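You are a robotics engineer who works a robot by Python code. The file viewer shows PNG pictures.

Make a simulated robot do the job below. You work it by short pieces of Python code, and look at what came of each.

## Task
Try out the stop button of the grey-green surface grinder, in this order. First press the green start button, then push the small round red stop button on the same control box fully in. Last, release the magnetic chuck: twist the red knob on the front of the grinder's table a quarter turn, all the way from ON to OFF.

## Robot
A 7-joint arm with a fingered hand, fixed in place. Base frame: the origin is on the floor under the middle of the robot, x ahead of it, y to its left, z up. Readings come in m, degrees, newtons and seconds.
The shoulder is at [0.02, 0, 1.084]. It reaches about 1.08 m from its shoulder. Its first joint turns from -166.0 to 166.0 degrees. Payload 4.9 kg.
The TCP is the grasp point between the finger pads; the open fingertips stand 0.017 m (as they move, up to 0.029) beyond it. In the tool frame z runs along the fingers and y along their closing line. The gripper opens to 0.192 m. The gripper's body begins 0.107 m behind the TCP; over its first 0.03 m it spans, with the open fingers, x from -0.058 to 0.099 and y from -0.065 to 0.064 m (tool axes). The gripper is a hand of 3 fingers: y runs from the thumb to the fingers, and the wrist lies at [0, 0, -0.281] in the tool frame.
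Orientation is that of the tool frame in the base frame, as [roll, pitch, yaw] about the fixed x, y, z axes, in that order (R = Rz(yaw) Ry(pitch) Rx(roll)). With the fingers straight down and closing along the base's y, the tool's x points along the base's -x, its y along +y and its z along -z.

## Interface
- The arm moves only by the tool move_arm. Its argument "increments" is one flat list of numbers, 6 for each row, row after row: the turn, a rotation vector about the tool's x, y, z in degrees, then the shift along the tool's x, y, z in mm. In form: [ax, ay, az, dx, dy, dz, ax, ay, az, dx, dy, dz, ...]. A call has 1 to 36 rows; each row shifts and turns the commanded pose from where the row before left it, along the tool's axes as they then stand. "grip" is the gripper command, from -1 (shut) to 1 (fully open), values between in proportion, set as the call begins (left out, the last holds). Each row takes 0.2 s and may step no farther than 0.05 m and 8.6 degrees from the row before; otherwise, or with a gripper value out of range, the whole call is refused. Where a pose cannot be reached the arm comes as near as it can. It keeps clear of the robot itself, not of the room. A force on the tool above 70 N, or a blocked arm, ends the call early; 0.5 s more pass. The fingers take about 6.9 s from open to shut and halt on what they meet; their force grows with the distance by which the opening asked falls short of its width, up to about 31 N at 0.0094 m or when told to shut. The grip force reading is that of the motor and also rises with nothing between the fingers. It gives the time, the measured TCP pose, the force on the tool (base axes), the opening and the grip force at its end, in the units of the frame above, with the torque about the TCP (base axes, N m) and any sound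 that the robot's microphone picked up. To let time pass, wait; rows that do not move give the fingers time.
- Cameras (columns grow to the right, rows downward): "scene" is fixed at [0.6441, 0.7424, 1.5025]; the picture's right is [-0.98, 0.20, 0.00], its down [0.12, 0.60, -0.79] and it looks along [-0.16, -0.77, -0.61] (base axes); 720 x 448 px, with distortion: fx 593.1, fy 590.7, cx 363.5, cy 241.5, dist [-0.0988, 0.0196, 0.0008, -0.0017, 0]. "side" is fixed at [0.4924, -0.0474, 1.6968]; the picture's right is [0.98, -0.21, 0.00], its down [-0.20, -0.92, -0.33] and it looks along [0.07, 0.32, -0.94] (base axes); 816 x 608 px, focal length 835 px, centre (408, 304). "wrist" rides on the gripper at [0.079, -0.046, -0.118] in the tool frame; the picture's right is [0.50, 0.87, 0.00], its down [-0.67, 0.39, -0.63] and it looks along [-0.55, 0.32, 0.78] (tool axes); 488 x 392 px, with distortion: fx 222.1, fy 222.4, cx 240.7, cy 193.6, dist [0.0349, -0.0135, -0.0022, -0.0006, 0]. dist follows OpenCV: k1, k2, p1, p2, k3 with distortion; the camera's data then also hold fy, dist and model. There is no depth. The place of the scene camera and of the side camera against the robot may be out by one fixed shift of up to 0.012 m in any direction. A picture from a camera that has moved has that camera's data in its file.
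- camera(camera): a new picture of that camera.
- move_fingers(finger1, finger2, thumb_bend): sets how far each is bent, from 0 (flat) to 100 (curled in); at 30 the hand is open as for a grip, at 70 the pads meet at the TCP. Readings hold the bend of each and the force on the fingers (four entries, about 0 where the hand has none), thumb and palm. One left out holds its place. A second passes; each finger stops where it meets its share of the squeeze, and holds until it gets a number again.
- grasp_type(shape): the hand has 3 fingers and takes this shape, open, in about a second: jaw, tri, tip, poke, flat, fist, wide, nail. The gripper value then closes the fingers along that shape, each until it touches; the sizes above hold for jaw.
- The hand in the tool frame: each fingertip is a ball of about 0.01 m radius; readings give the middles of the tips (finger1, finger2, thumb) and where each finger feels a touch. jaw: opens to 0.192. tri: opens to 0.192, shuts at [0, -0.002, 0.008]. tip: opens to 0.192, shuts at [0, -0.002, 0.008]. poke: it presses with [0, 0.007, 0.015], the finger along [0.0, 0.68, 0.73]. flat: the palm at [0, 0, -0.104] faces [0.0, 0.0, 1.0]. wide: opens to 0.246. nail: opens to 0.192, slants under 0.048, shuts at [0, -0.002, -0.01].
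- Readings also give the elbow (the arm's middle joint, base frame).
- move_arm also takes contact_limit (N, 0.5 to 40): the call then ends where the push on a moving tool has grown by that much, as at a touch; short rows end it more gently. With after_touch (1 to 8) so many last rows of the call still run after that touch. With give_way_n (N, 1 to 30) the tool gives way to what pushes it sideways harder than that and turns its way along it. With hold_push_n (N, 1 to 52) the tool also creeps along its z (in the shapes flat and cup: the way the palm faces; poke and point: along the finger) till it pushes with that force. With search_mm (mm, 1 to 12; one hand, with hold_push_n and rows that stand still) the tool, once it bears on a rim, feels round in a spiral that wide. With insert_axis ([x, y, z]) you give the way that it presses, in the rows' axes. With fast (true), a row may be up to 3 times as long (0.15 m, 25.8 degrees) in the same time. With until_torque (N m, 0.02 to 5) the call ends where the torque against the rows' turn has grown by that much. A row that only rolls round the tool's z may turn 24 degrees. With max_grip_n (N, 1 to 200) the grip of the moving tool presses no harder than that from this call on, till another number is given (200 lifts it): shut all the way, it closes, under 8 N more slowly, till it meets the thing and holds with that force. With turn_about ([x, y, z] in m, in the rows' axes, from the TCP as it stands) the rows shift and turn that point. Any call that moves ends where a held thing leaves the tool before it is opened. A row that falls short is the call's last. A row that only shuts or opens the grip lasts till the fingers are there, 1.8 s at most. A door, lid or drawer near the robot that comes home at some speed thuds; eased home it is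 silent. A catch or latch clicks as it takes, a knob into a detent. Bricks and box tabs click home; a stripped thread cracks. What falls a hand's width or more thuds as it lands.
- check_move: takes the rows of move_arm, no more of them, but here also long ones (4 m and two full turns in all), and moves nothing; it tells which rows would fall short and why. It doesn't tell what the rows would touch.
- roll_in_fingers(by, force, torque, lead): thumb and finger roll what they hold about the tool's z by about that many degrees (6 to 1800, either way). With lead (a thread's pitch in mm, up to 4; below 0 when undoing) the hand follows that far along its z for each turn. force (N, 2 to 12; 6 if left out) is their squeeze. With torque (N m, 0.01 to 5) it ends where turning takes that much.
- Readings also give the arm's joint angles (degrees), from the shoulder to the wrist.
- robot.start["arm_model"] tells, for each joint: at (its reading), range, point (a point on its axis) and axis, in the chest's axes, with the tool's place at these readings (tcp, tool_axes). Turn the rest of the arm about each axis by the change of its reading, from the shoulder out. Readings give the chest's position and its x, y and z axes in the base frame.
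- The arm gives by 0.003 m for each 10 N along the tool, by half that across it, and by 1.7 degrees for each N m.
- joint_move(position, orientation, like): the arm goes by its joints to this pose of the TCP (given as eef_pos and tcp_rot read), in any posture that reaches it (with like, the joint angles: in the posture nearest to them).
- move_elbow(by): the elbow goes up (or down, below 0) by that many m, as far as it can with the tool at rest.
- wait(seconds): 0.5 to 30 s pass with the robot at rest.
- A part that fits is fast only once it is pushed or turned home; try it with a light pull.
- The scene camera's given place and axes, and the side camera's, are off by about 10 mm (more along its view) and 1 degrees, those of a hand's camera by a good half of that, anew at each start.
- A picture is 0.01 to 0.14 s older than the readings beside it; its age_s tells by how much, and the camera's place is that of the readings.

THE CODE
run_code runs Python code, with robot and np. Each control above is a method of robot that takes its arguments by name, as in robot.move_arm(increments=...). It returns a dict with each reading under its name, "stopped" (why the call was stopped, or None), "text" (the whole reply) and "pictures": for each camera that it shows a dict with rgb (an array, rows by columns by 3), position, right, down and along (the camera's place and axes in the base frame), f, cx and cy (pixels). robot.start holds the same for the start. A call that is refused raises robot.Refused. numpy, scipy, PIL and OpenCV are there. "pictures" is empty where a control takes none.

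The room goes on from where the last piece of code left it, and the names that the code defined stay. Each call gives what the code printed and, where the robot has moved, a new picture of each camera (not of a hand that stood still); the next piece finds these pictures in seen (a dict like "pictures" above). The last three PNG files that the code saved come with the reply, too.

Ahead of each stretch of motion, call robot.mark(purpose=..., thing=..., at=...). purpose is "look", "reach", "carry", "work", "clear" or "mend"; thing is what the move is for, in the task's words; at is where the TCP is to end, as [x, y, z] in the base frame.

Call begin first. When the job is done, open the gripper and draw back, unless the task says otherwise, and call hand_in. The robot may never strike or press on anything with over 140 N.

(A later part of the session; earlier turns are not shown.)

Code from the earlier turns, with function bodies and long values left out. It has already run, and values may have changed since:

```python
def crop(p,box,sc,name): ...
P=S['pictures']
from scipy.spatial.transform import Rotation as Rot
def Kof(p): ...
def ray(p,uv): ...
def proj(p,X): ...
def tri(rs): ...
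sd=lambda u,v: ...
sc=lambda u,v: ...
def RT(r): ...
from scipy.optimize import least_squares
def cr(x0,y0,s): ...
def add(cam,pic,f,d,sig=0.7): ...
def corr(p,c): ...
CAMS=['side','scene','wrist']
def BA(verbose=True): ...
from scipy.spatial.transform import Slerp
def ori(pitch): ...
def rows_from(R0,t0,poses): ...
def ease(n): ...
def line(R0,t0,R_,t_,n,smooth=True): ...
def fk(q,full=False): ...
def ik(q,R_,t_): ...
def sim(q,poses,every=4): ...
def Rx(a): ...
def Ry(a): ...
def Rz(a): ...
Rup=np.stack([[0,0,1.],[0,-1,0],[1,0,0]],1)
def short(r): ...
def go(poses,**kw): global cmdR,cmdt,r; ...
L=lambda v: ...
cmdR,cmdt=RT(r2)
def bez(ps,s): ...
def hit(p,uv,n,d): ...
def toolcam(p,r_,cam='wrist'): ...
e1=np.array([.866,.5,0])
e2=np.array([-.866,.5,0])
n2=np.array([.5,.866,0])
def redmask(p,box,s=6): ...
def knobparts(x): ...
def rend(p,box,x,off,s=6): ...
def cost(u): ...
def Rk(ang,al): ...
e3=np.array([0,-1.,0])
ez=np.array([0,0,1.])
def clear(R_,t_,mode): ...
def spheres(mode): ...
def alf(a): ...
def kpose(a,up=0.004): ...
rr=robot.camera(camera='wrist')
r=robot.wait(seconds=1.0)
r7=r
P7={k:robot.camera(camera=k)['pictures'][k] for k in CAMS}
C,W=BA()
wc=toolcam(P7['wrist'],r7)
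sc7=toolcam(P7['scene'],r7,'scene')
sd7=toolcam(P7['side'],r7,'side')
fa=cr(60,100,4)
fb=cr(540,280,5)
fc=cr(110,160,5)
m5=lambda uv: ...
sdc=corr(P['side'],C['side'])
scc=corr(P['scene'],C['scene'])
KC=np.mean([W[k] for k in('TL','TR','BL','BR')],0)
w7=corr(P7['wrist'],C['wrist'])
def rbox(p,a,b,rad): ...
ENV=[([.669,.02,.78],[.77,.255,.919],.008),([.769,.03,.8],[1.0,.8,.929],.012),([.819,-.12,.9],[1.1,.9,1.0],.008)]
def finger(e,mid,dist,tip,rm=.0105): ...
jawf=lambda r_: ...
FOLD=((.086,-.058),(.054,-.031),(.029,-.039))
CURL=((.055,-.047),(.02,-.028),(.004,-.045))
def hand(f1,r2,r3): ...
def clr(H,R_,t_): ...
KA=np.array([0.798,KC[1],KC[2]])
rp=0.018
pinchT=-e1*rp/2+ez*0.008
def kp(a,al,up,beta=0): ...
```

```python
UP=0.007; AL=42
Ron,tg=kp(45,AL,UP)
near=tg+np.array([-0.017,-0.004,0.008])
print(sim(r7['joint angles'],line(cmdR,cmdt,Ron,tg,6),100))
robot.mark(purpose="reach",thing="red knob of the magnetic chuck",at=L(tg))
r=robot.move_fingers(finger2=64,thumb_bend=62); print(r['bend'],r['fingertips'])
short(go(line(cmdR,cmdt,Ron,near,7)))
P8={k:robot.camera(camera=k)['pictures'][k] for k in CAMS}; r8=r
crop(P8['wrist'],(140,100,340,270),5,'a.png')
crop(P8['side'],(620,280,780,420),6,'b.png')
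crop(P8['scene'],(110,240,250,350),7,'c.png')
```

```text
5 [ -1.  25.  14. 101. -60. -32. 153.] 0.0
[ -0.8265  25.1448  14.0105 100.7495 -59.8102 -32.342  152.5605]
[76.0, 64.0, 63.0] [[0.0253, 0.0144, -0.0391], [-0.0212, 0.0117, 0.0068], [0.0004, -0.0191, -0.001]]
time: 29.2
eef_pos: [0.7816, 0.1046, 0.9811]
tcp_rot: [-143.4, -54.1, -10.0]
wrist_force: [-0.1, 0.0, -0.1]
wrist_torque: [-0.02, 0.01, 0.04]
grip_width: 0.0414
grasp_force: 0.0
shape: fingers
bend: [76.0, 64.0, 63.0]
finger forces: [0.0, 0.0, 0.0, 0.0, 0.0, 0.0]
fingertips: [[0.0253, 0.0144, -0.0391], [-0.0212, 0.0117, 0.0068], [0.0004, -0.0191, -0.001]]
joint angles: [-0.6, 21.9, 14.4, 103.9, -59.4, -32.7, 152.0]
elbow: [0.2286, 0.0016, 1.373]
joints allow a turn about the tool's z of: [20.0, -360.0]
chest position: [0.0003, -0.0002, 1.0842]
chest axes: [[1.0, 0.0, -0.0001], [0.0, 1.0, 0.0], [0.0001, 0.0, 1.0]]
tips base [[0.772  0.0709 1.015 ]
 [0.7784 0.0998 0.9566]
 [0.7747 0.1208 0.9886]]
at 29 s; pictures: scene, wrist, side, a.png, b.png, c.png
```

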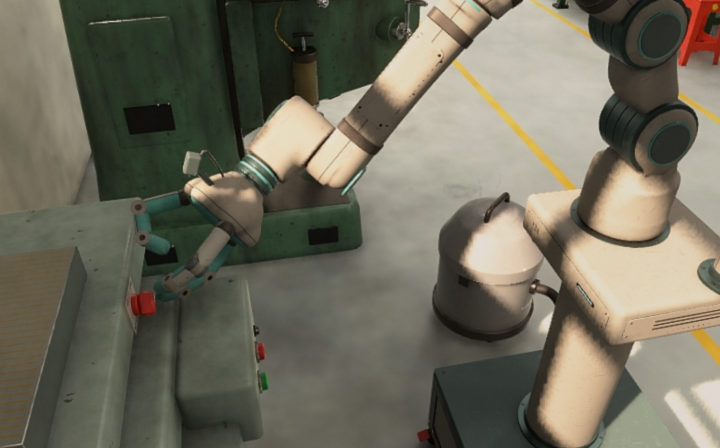

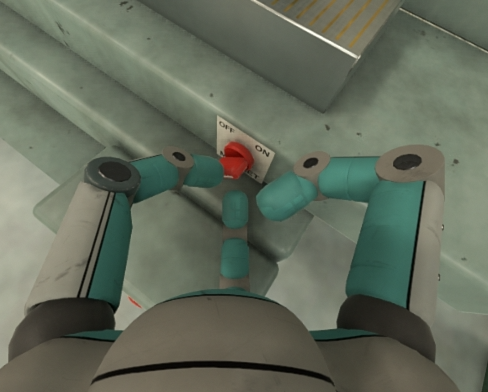

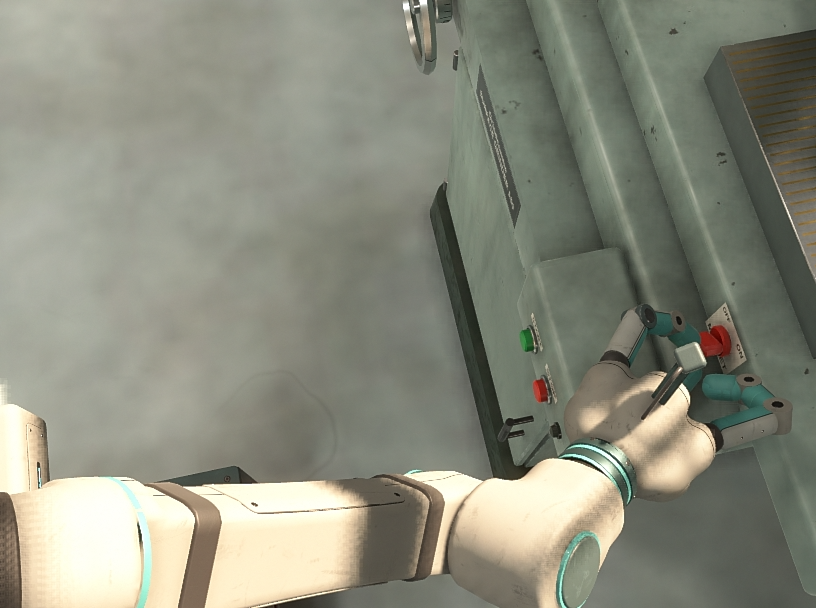

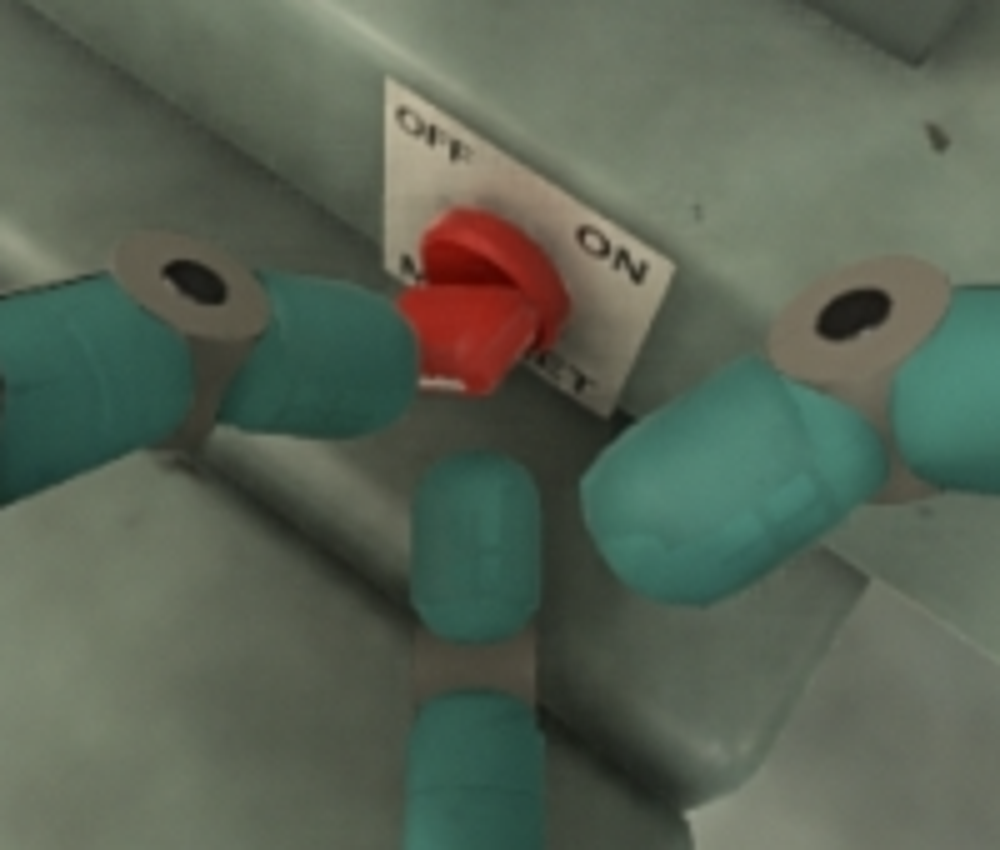

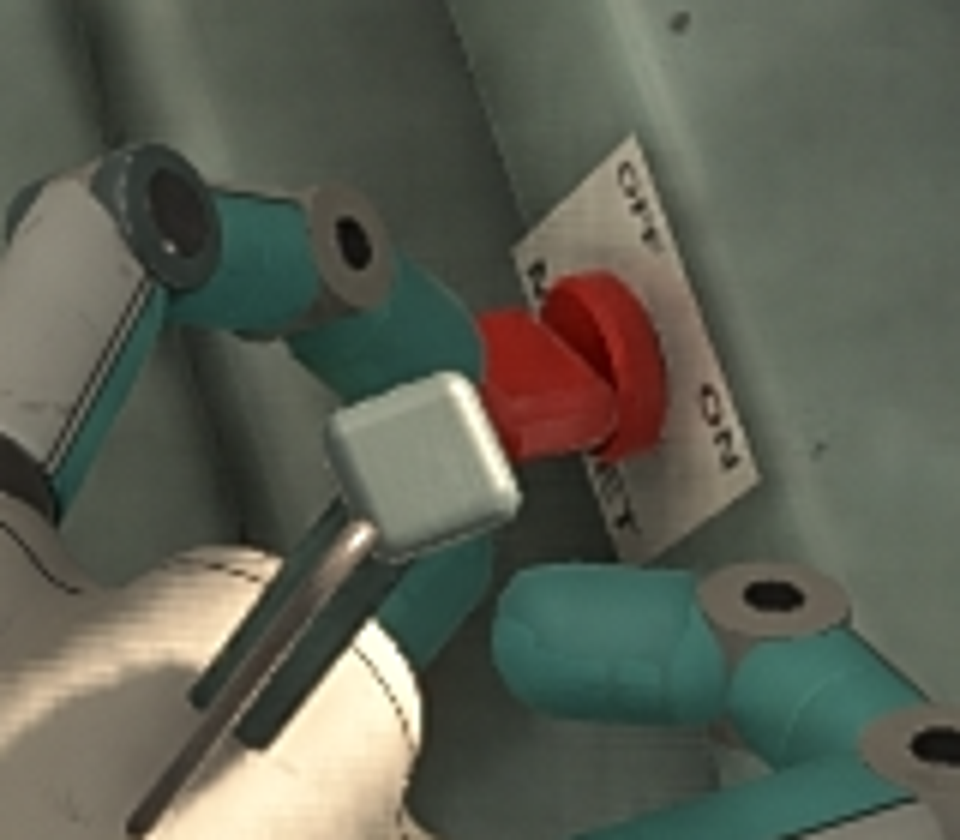

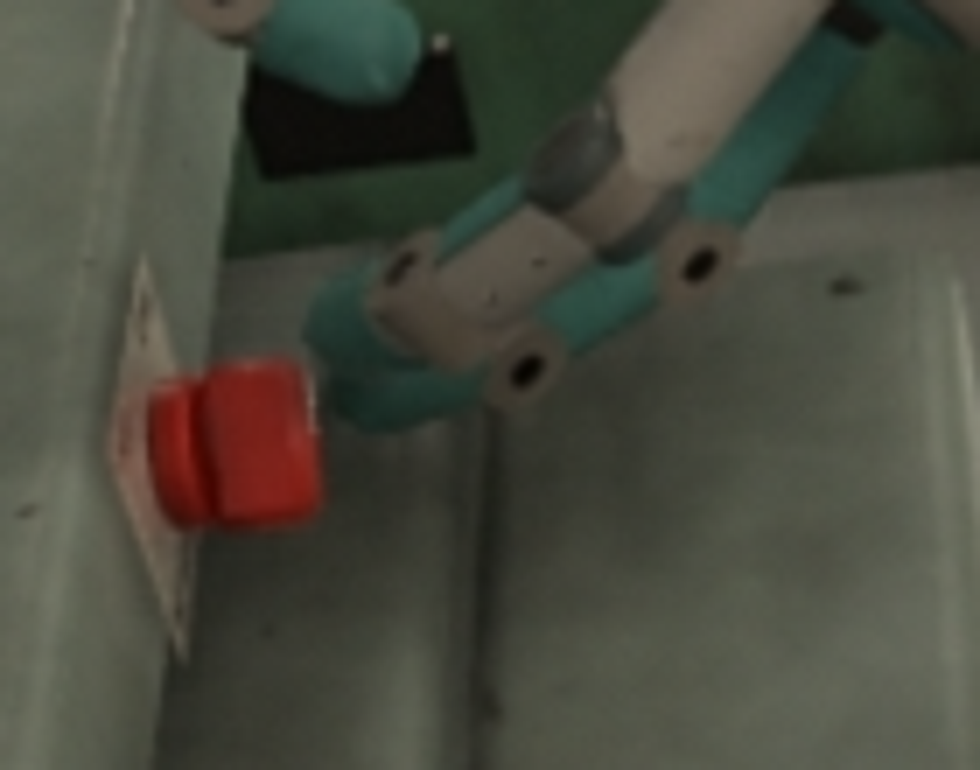

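```python
add('wrist',P8['wrist'],cr(140,100,5),[('TL',(386,75)),('TR',(677,265)),('BL',(384,270)),('BR',(610,418))],0.4)
R7,t7=RT(r7); tips7=np.array(r7['fingertips'])@R7.T+t7
add('side',P7['side'],fb,[(tips7[2],(641,318)),(tips7[1],(652,495))],1.0)
add('scene',P7['scene'],fc,[(tips7[2],(360,515)),(tips7[1],(370,563))],1.0)
C,W=BA(); KC=np.mean([W[k] for k in('TL','TR','BL','BR')],0); print(KC)
KA=np.array([0.7975,KC[1],KC[2]])
TH=((.063,-.047),(.042,-.012),(.0191,-.001))
def hand2(r2): return [np.array(x) for x in (finger(e1,*FOLD),finger(e2,*jawf(r2)),finger(e3,*TH,rm=.012))]
ENV[2]=([.819,-.12,.9],[1.1,.9,.995],.008)
r2c=0.016; T2=e2*r2c+ez*0.0075; T3=e3*0.0191-ez*0.001; H2=hand2(r2c); print(np.linalg.norm(T2-T3))
X2=0.009
def pose(a,v):
    R_=Rx(v[0])@Rz(v[1])@Ry(v[2])@Rup@Rz(-30); K=Rx(a)@Rup
    return R_,KA+K@np.array([X2,0.0157,0.001])-R_@T2
def thk(a,R_,t_): return (Rx(a)@Rup).T@(R_@T3+t_-KA)
sol=[];v=np.array([35,0,38.])
for a in np.arange(45,-56,-10):
    def res(v):
        R_,t_=pose(a,v); d=(thk(a,R_,t_)-[X2-0.001,-0.0157,-0.002])*1000
        pitch=np.degrees(np.arcsin(-R_[2,2])); c=np.array([min(float((rbox(h[:,:3]@R_.T+t_,*b)-h[:,3]).min()) for b in ENV)*1000 for h in H2])
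        return np.concatenate([d[[0,2]],[(pitch-(21+9*(a/45)**2))/2],5*np.minimum(c-4,0)])
    v=least_squares(res,v,diff_step=1e-3).x; sol.append((a,*v)); R_,t_=pose(a,v)
    print(a,v.round(1),thk(a,R_,t_),clr(H2,R_,t_),R_[:,2])
print('open',clr(hand2(.0242),*pose(45,sol[0][1:])))
q=sim(r8['joint angles'],[pose(s_[0],s_[1:]) for s_ in sol],1)
```

```text
cost 41.461123113973485 {'side': array([-0.0065, -0.0021, -0.0025,  0.0066, -0.0047, -0.0026]), 'scene': array([0.0097, 0.0022, 0.0133, 0.0121, 0.    , 0.001 ]), 'wrist': array([ 0.0069,  0.005 , -0.0126,  0.0044, -0.0019,  0.0014])}
BL [0.8187 0.1478 0.9313] [0.0007 0.0005 0.0008]
BR [0.8186 0.0925 0.9322] [0.0008 0.0005 0.0011]
TL [0.8194 0.1481 0.9858] [0.0007 0.0006 0.0008]
TR [0.8195 0.0926 0.9856] [0.0007 0.0005 0.0007]
green [0.6577 0.1884 0.8503] [0.0007 0.0004 0.0006]
mark [0.7903 0.1144 0.9646] [0.0006 0.0005 0.0007]
red [0.6577 0.1324 0.8505] [0.0007 0.0006 0.0011]
spot [0.6929 0.0481 0.9199] [0.0008 0.0007 0.0015]
scene TR [-0.5088  2.5375]
wrist green [-1.042  -1.6552]
wrist TR [0.6154 3.4118]
wrist TL [-2.0355 -0.5602]
wrist TR [1.6151 0.1948]
side [0.7497 0.0918 0.9846] [ 0.8306 -1.6541]
scene [0.7497 0.0918 0.9846] [-0.883  -1.7942]
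[0.819  0.1202 0.9587]
0.03160140401944192
45 [37.5 -9.4 31.6] [ 0.008  -0.0157 -0.002 ] [22.4, 8.3, 12.7] [ 0.8405  0.2086 -0.5   ]
35 [29.2 -9.9 25. ] [ 0.008  -0.0157 -0.002 ] [34.3, 9.3, 12.7] [ 0.8926  0.0701 -0.4453]
25 [ 20.1 -10.1  21.7] [ 0.008  -0.0157 -0.002 ] [40.9, 9.2, 12.7] [ 0.9147 -0.0264 -0.4032]
15 [ 10.4 -10.2  20.5] [ 0.008  -0.0157 -0.002 ] [43.7, 9.2, 12.7] [ 0.9218 -0.0995 -0.3746]
5 [  0.2 -10.1  21.1] [ 0.008  -0.0157 -0.002 ] [41.6, 9.2, 12.7] [ 0.9186 -0.1629 -0.3602]
-5 [-10.4 -10.   23.3] [ 0.008  -0.0157 -0.002 ] [41.8, 9.2, 12.7] [ 0.9045 -0.2283 -0.3602]
-15 [-21.5  -9.7  27.5] [ 0.008  -0.0157 -0.002 ] [36.1, 9.3, 7.4] [ 0.8744 -0.3084 -0.3746]
-25 [-32.4  -8.9  34.7] [ 0.0085 -0.0158 -0.002 ] [25.8, 9.3, 4.0] [ 0.8119 -0.4131 -0.4126]
-35 [-42.1  -7.1  46.7] [ 0.0103 -0.0157 -0.0022] [12.3, 9.4, 3.9] [ 0.6803 -0.5508 -0.4835]
-45 [-48.   -4.6  56. ] [ 0.0136 -0.0154 -0.0026] [4.0, 9.4, 3.9] [ 0.5577 -0.6457 -0.5216]
-55 [-49.7   1.3  49.1] [ 0.0172 -0.0139 -0.0064] [3.9, 9.4, 3.8] [ 0.6541 -0.5667 -0.501 ]
open [22.4, 2.3, 12.7]
0 [-12.  18.  23.  93.  -6. -14. 109.] 0.0
1 [-15.  17.  26.  85.  41. -15.  58.] 0.0
2 [-17.  21.  19.  89.  52. -22.  40.] 0.0
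3 [-19.  24.  16.  89.  59. -28.  25.] 0.0
4 [-21.  27.  13.  89.  65. -32.  11.] 0.0
5 [-22.  30.  10.  88.  72. -35.  -5.] 0.0
6 [-23.  33.   7.  85.  81. -39. -23.] 0.0
7 [-23.  38.   3.  81.  94. -45. -44.] 0.0
8 [-24.  46.  -1.  71. 109. -55. -67.] 0.0
9 [-24.  54.  -5.  60. 117. -66. -81.] 0.0
10 [-24.  47.  -3.  69. 112. -58. -81.] 0.0
at 29 s; pictures: none, as the robot has not moved
```

```python
from scipy.interpolate import PchipInterpolator
KA=np.array([0.798,KC[1],KC[2]]); X2=0.0085
tab=np.array([[45,37,-6,35],[35,29,-7,25],[25,20,-8,19.5],[15,10.5,-8,18],[5,1,-8,19],[-5,-9,-8,22],[-15,-19.5,-7.5,27],[-25,-30,-6.5,34],[-35,-39,-4.5,42],[-45,-45,-1.5,47],[-60,-48,2,49]])[::-1]
sp=PchipInterpolator(tab[:,0],tab[:,1:])
tp=lambda a:pose(a,sp(a))
for a in np.arange(45,-56,-10): print(a,thk(a,*tp(a)),clr(H2,*tp(a)))
Rg,tgp=tp(45); ykn=(Rx(45)@Rup)[:,1]
print('open',clr(hand2(.0242),Rg,tgp),clr(hand2(.0242),Rg,tgp-0.001*ykn),tgp,cmdt)
sl=Slerp([0,1],Rot.from_matrix([cmdR,Rg]))
cp=[cmdt,tgp+np.array([-0.006,-0.003,0.003])-0.003*ykn,tgp-0.0005*ykn]
app=[(sl(min(s,1)).as_matrix(),bez(cp,s)) for s in ease(7)]
for R_,t_ in app: print(thk(45,R_,t_),clr(hand2(.0242),R_,t_))
q=sim(r8['joint angles'],app,100)
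q=sim(q,[tp(a) for a in np.arange(45,-56,-5)],2)
print(np.array(r8['eef_pos'])-cmdt, Rot.from_matrix(RT(r8)[0]@cmdR.T).as_rotvec(degrees=True))
```

```text
45 [ 0.0077 -0.0156 -0.0036] [19.4, 8.0, 13.8]
35 [ 0.0074 -0.0155 -0.0036] [33.9, 8.6, 13.8]
25 [ 0.0071 -0.0156 -0.0032] [42.0, 8.7, 13.4]
15 [ 0.0072 -0.0156 -0.0032] [36.8, 8.7, 13.4]
5 [ 0.0076 -0.0156 -0.0032] [36.8, 8.7, 13.4]
-5 [ 0.0081 -0.0156 -0.0031] [40.7, 8.7, 13.2]
-15 [ 0.0085 -0.0156 -0.0032] [37.4, 8.8, 8.5]
-25 [ 0.0092 -0.0156 -0.0034] [27.8, 8.8, 5.5]
-35 [ 0.0109 -0.0154 -0.0039] [16.9, 8.8, 4.9]
-45 [ 0.0137 -0.0149 -0.0051] [9.1, 8.9, 4.1]
-55 [ 0.0177 -0.0136 -0.0063] [5.8, 8.9, 4.5]
open [19.4, 1.8, 13.8] [19.9, 2.5, 13.8] [0.7989 0.1077 0.9707] [0.7811 0.1028 0.9794]
[ 0.0198 -0.0189 -0.0226] [26.8, 12.3, 32.8]
[ 0.0178 -0.0188 -0.0191] [25.3, 10.6, 29.3]
[ 0.0152 -0.0185 -0.0147] [23.5, 8.3, 24.9]
[ 0.0125 -0.0179 -0.0103] [21.9, 6.1, 20.5]
[ 0.0101 -0.0171 -0.0068] [20.7, 4.1, 17.0]
[ 0.0084 -0.0164 -0.0045] [19.9, 2.7, 14.7]
[ 0.0077 -0.0161 -0.0036] [19.7, 2.2, 13.8]
6 [ -9.  20.  19.  98. -28. -17. 126.] 0.0
1 [-13.  18.  24.  92.   4. -16.  94.] 0.0
3 [-17.  21.  20.  91.  36. -23.  58.] 0.0
5 [-19.  23.  18.  91.  46. -29.  42.] 0.0
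7 [-20.  25.  15.  91.  53. -32.  27.] 0.0
9 [-21.  28.  12.  90.  61. -33.  11.] 0.0
11 [-22.  30.   8.  89.  72. -34. -10.] 0.0
13 [-22.  34.   4.  86.  86. -37. -32.] 0.0
15 [-23.  39.   1.  80. 100. -44. -54.] 0.0
17 [-23.  44.  -2.  74. 108. -52. -70.] 0.0
19 [-24.  46.  -3.  71. 111. -55. -77.] 0.0
20 [-24.  47.  -3.  70. 112. -56. -80.] 0.0
[0.0005 0.0018 0.0017] [ 0.0558 -0.1491  0.0489]
at 29 s; pictures: none, as the robot has not moved
```

```python
cmdt=cmdt+np.array([0.0005,0.001,0.0015])
robot.mark(purpose="reach",thing="red knob of the magnetic chuck",at=L(tgp))
short(go(app,contact_limit=6))
def look():
    Pn={k:robot.camera(camera=k)['pictures'][k] for k in CAMS}
    crop(Pn['wrist'],(140,100,340,270),5,'a.png')
    crop(Pn['side'],(620,280,780,420),6,'b.png')
    crop(Pn['scene'],(100,240,240,350),7,'c.png')
    return Pn
def tipsK(a):
    R_,t_=RT(r); return (np.array(r['fingertips'])@R_.T+t_-KA)@(Rx(a)@Rup)
print(tipsK(45)); P9=look(); r9=r
```

```text
time: 31.1
eef_pos: [0.8, 0.1072, 0.9738]
tcp_rot: [-157.5, -56.8, -7.6]
wrist_force: [-0.6, 0.0, 1.1]
wrist_torque: [-0.03, 0.04, 0.06]
grip_width: 0.0406
grasp_force: 0.7
shape: fingers
bend: [76.0, 64.0, 63.0]
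finger forces: [0.0, 1.3, 0.0, 0.0, 0.0, 0.0]
fingertips: [[0.0253, 0.0144, -0.0391], [-0.0206, 0.0116, 0.0083], [0.0002, -0.0189, -0.0017]]
touch: [-, [-0.0474, 0.0241, -0.0039], -]
joint angles: [-9.4, 19.9, 18.5, 98.1, -27.6, -17.6, 125.8]
elbow: [0.223, 0.0328, 1.3713]
joints allow a turn about the tool's z of: [40.0, -350.0]
chest position: [0.0003, -0.0001, 1.0842]
chest axes: [[1.0, 0.0, 0.0], [0.0, 1.0, 0.0], [0.0, 0.0, 1.0]]
tips base [[0.7846 0.0807 1.0117]
 [0.7979 0.0999 0.9499]
 [0.795  0.1248 0.9788]]

[[ 0.0654 -0.0096 -0.0134]
 [ 0.0082  0.0206 -0.0001]
 [ 0.011  -0.0174 -0.003 ]]
at 31 s; pictures: scene, wrist, side, a.png, b.png, c.png
```

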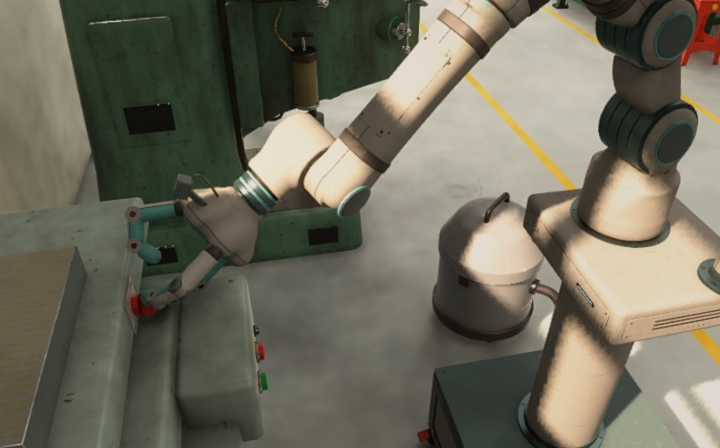

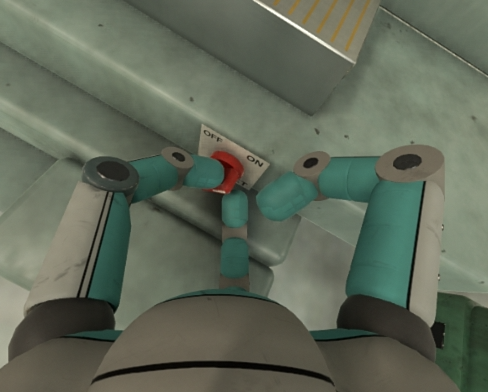

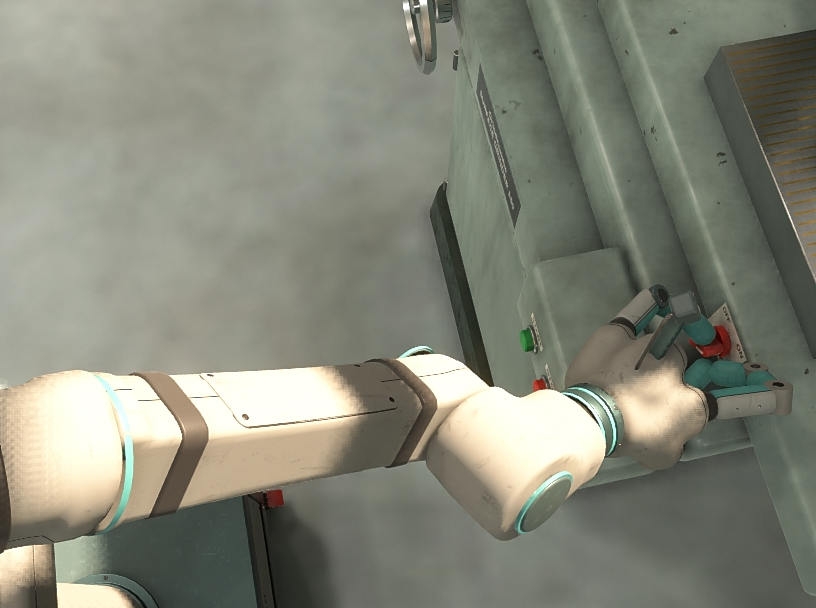

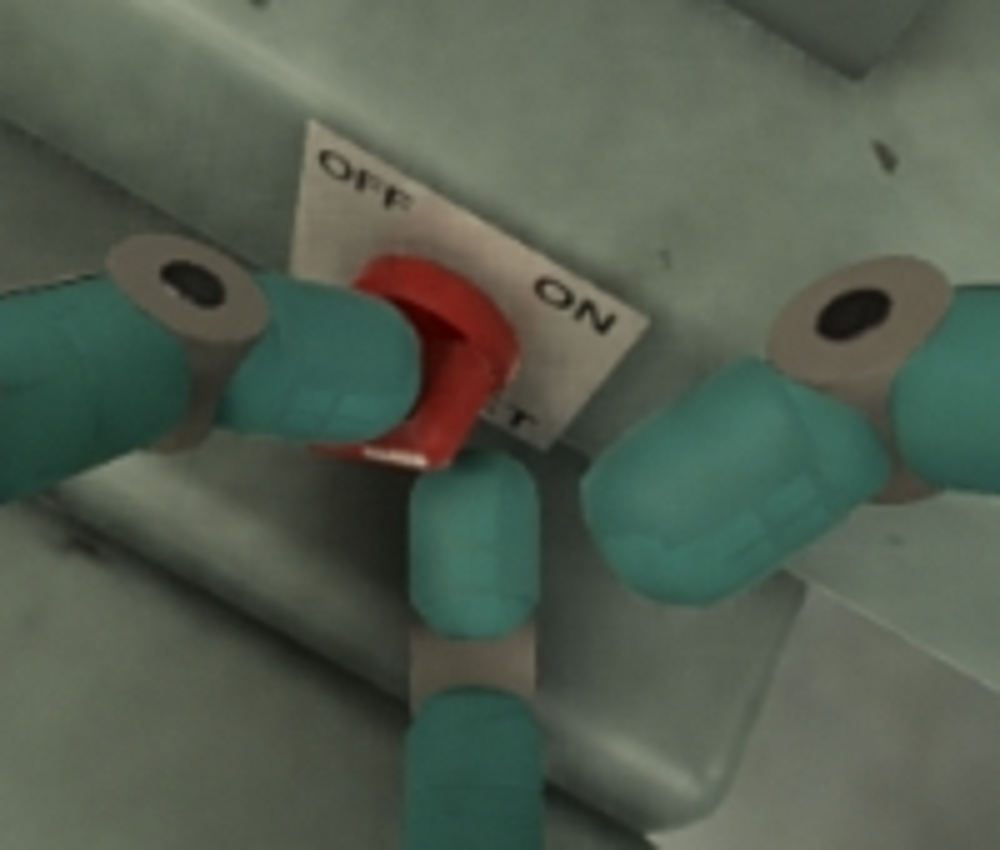

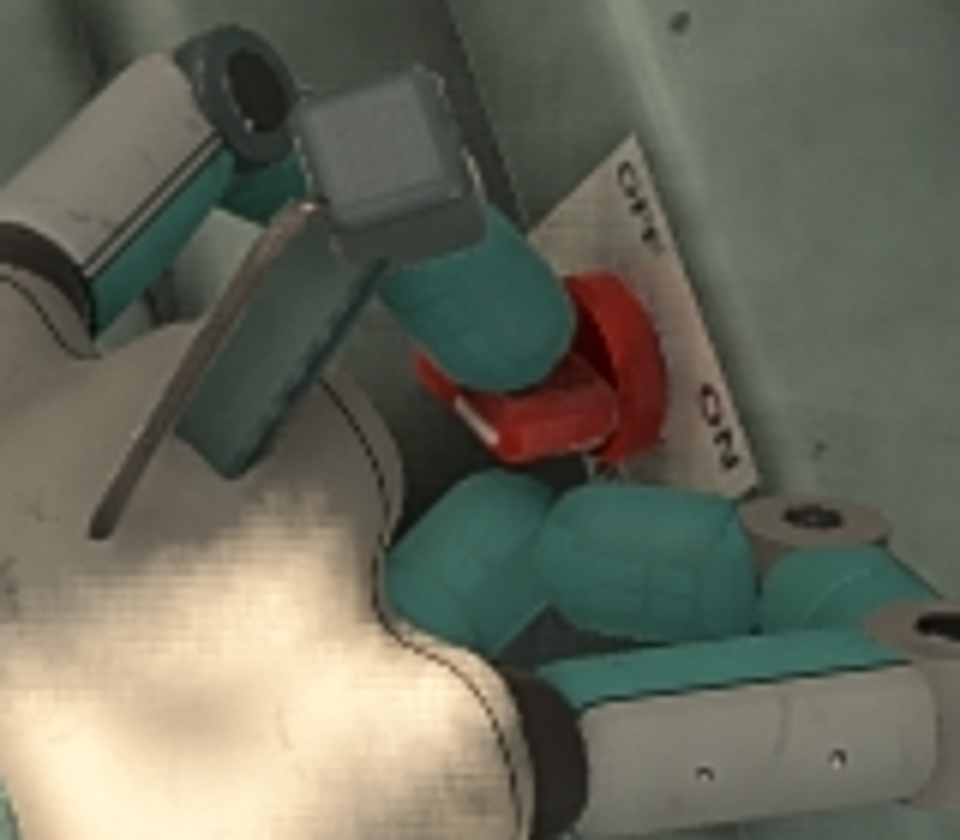

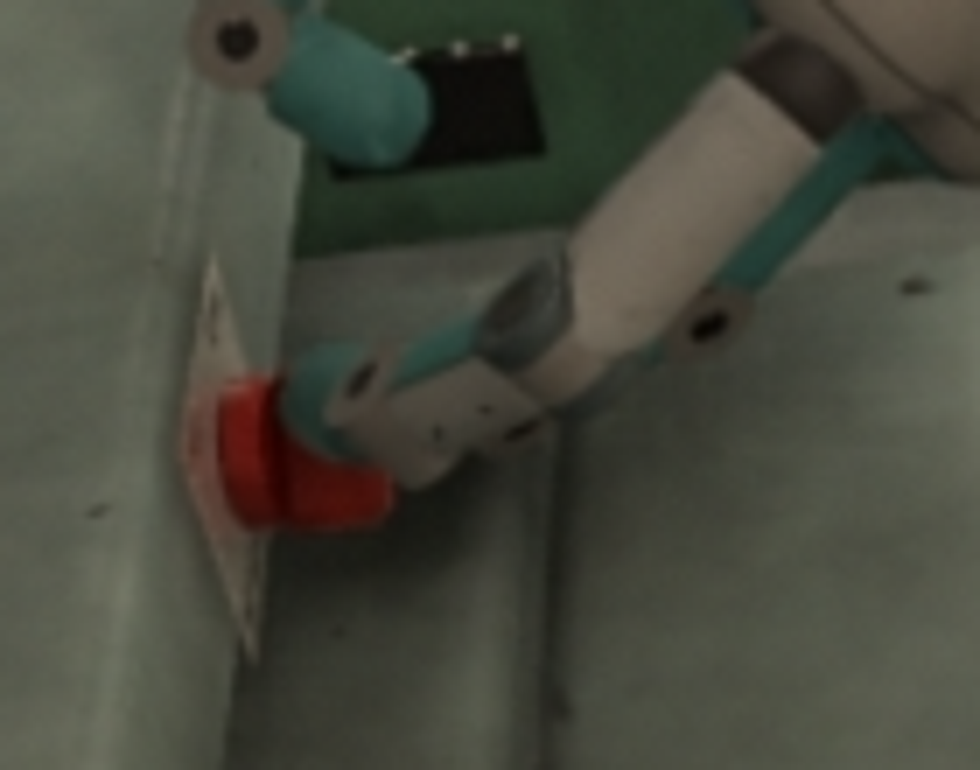

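```python
R9,t9=RT(r9); print('touch',R9@np.array([-0.0474,0.0241,-0.0039])+t9, t9-cmdt, clr(hand2(.0236),R9,t9))
robot.mark(purpose="work",thing="red knob of the magnetic chuck",at=L(tp(-45)[1]))
r=robot.move_fingers(finger2=69); short(r)
print(tipsK(45)); P10=look(); r10=r
```

```text
touch [0.7758 0.0865 0.9311] [ 0.0011 -0.0009  0.0028] [21.5, 4.9, 12.7]
time: 32.4
eef_pos: [0.8001, 0.107, 0.9735]
tcp_rot: [-157.5, -56.8, -7.6]
wrist_force: [-0.3, 0.1, 0.6]
mean force: [0.12, -0.08, 0.79]
wrist_torque: [-0.01, 0.03, 0.01]
grip_width: 0.0406
grasp_force: 0.4
shape: fingers
bend: [76.0, 68.0, 63.0]
finger forces: [0.0, 0.0, 0.0, 0.0, 0.2, 0.0]
fingertips: [[0.0253, 0.0144, -0.0391], [-0.0126, 0.0064, 0.0078], [0.0002, -0.0189, -0.0017]]
joint angles: [-9.4, 19.9, 18.5, 98.1, -27.6, -17.7, 125.8]
elbow: [0.223, 0.0328, 1.3713]
chest position: [0.0003, -0.0001, 1.0842]
chest axes: [[1.0, 0.0, -0.0001], [0.0, 1.0, 0.0], [0.0001, 0.0, 1.0]]
tips base [[0.7847 0.0805 1.0114]
 [0.8009 0.1039 0.9577]
 [0.7951 0.1246 0.9785]]

[[ 0.0654 -0.0092 -0.0133]
 [ 0.0108  0.0123  0.0029]
 [ 0.0109 -0.0171 -0.0029]]
at 32 s; pictures: scene, wrist, side, a.png, b.png, c.png
```

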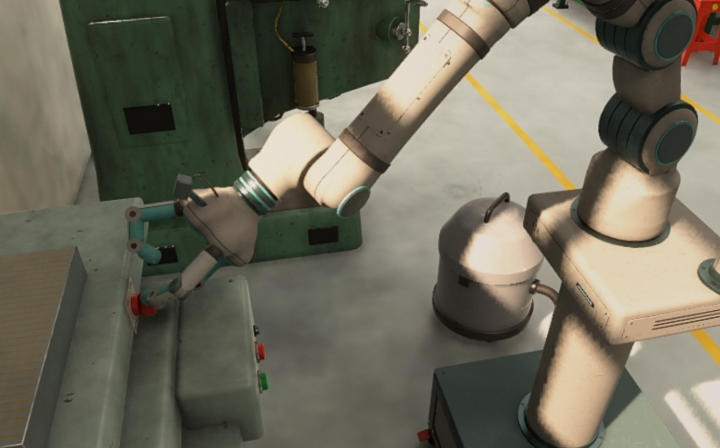

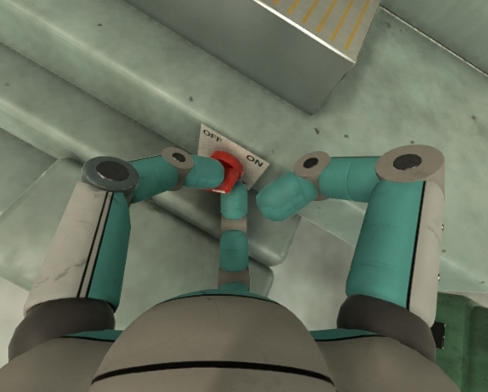

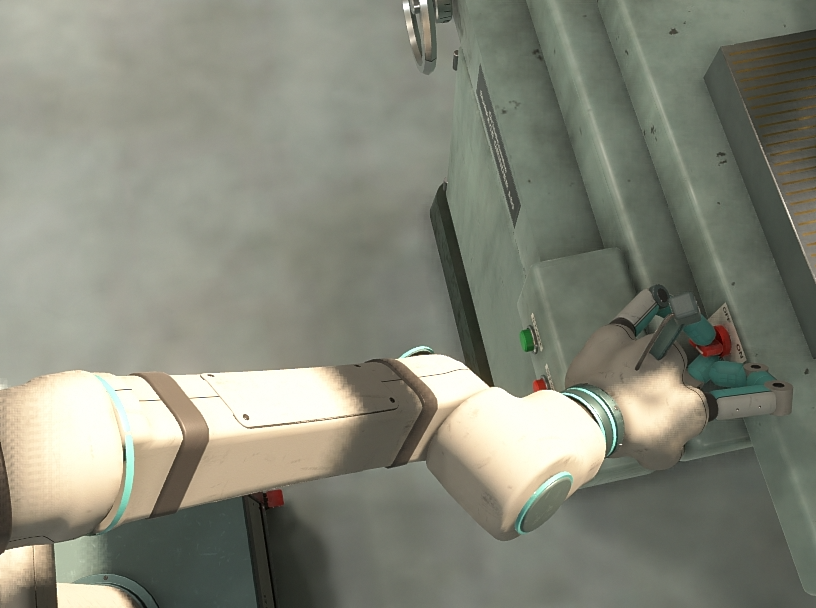

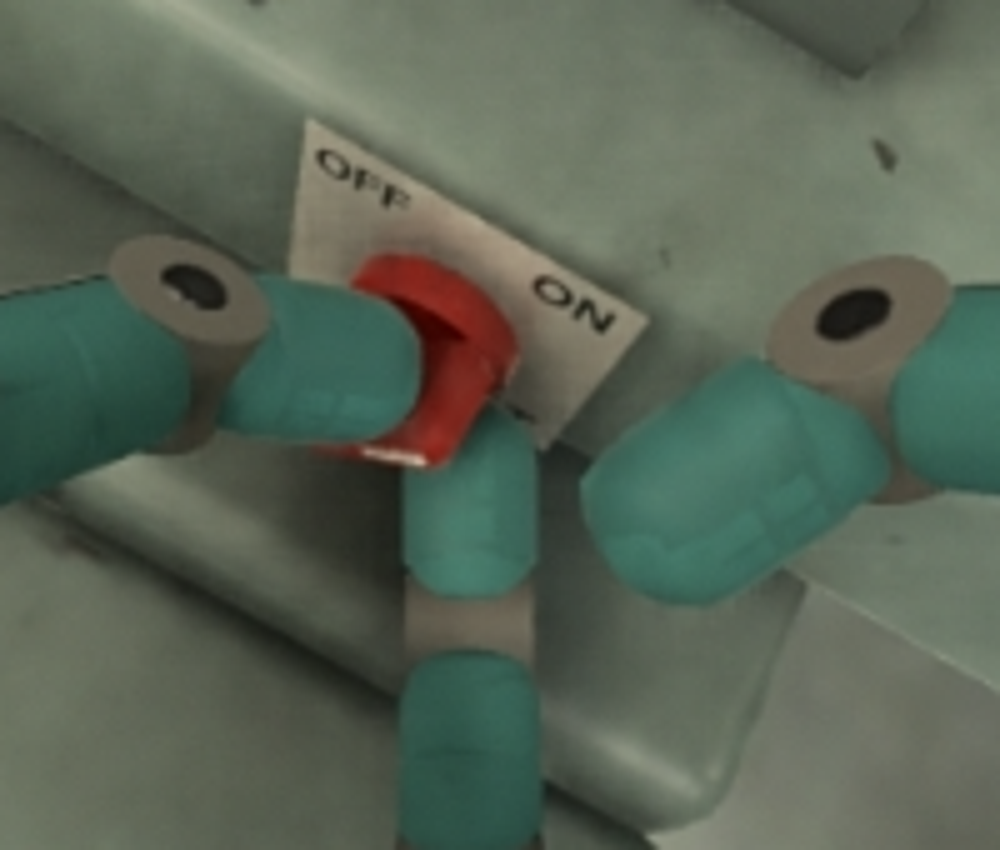

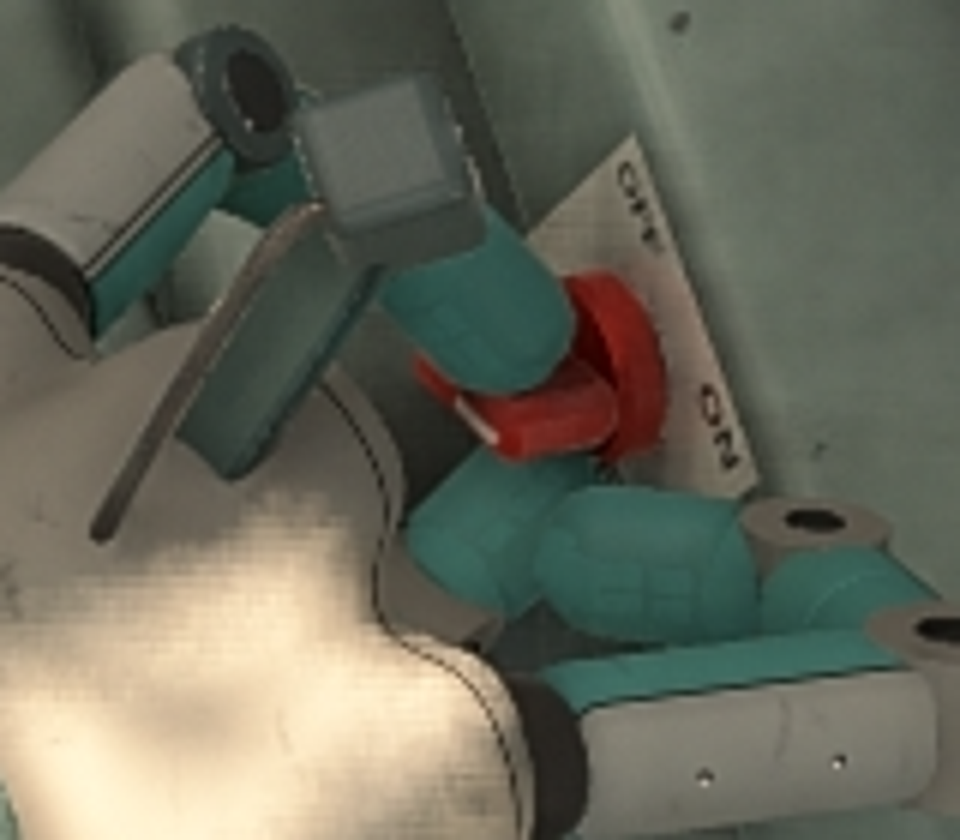

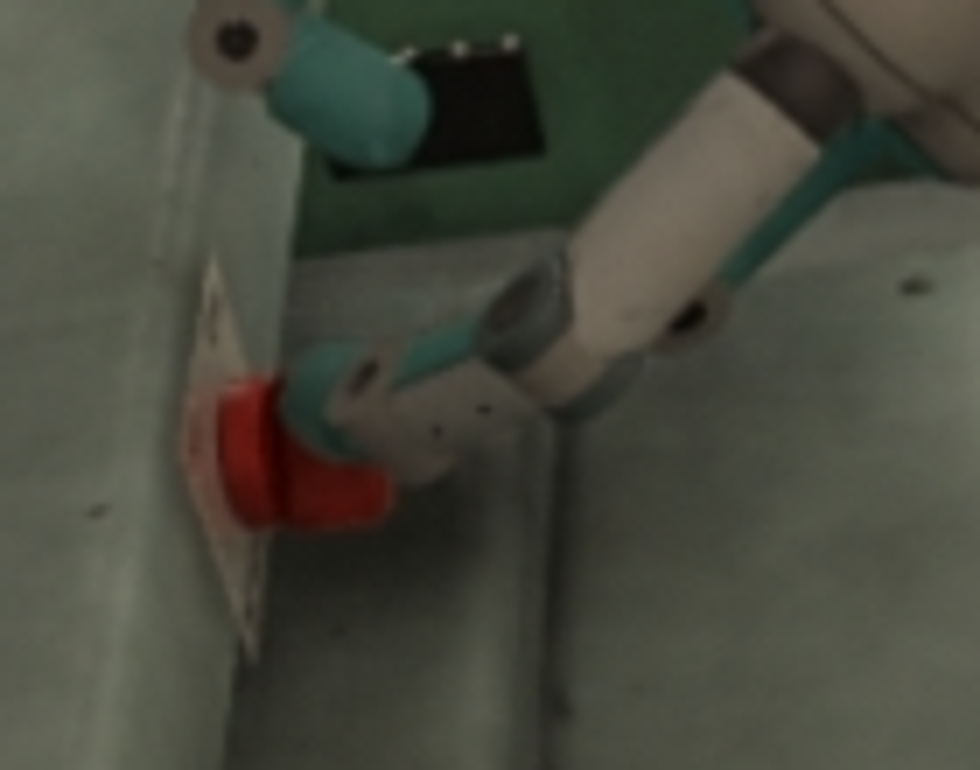

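```python
r=robot.move_fingers(finger2=70); short(r)
print(tipsK(45))
w10=corr(P10['wrist'],C['wrist']); fz=cr(140,100,5)
for k,uv in (('TL',(307,118)),('TR',(650,320)),('BR',(543,450))):
    print(k,hit(w10,fz(*uv),[1,0,0],W[k][0])-W[k])
P11=look(); r11=r
```

```text
time: 33.7
eef_pos: [0.7975, 0.1061, 0.9697]
tcp_rot: [-157.7, -56.4, -7.5]
wrist_force: [-3.7, 1.2, 0.3]
mean force: [-2.08, -0.59, -0.13]
wrist_torque: [-0.02, 0.14, -0.09]
grip_width: 0.0382
grasp_force: 7.7
shape: fingers
bend: [76.0, 70.0, 61.0]
finger forces: [0.1, 9.5, 0.0, 0.1, 6.8, 0.0]
fingertips: [[0.0253, 0.0144, -0.0391], [-0.0093, 0.0054, 0.0076], [0.0007, -0.0192, -0.0062]]
touch: [-, [-0.0066, 0.0046, 0.0163], [-0.0056, -0.0138, 0.0029]]
joint angles: [-9.5, 19.9, 18.6, 98.1, -27.5, -17.4, 125.8]
elbow: [0.223, 0.0332, 1.3722]
chest position: [0.0003, -0.0001, 1.0842]
chest axes: [[1.0, 0.0, -0.0001], [0.0, 1.0, -0.0001], [0.0001, 0.0001, 1.0]]
tips base [[0.7823 0.0797 1.0078]
 [0.7996 0.1037 0.9569]
 [0.7891 0.1227 0.9775]]

[[ 0.0634 -0.006  -0.0157]
 [ 0.0104  0.013   0.0016]
 [ 0.0115 -0.015  -0.0089]]
TL [ 0.     -0.0014  0.0017]
TR [ 0.     -0.001   0.0017]
BR [0.     0.     0.0027]
at 34 s; pictures: scene, wrist, side, a.png, b.png, c.png
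```

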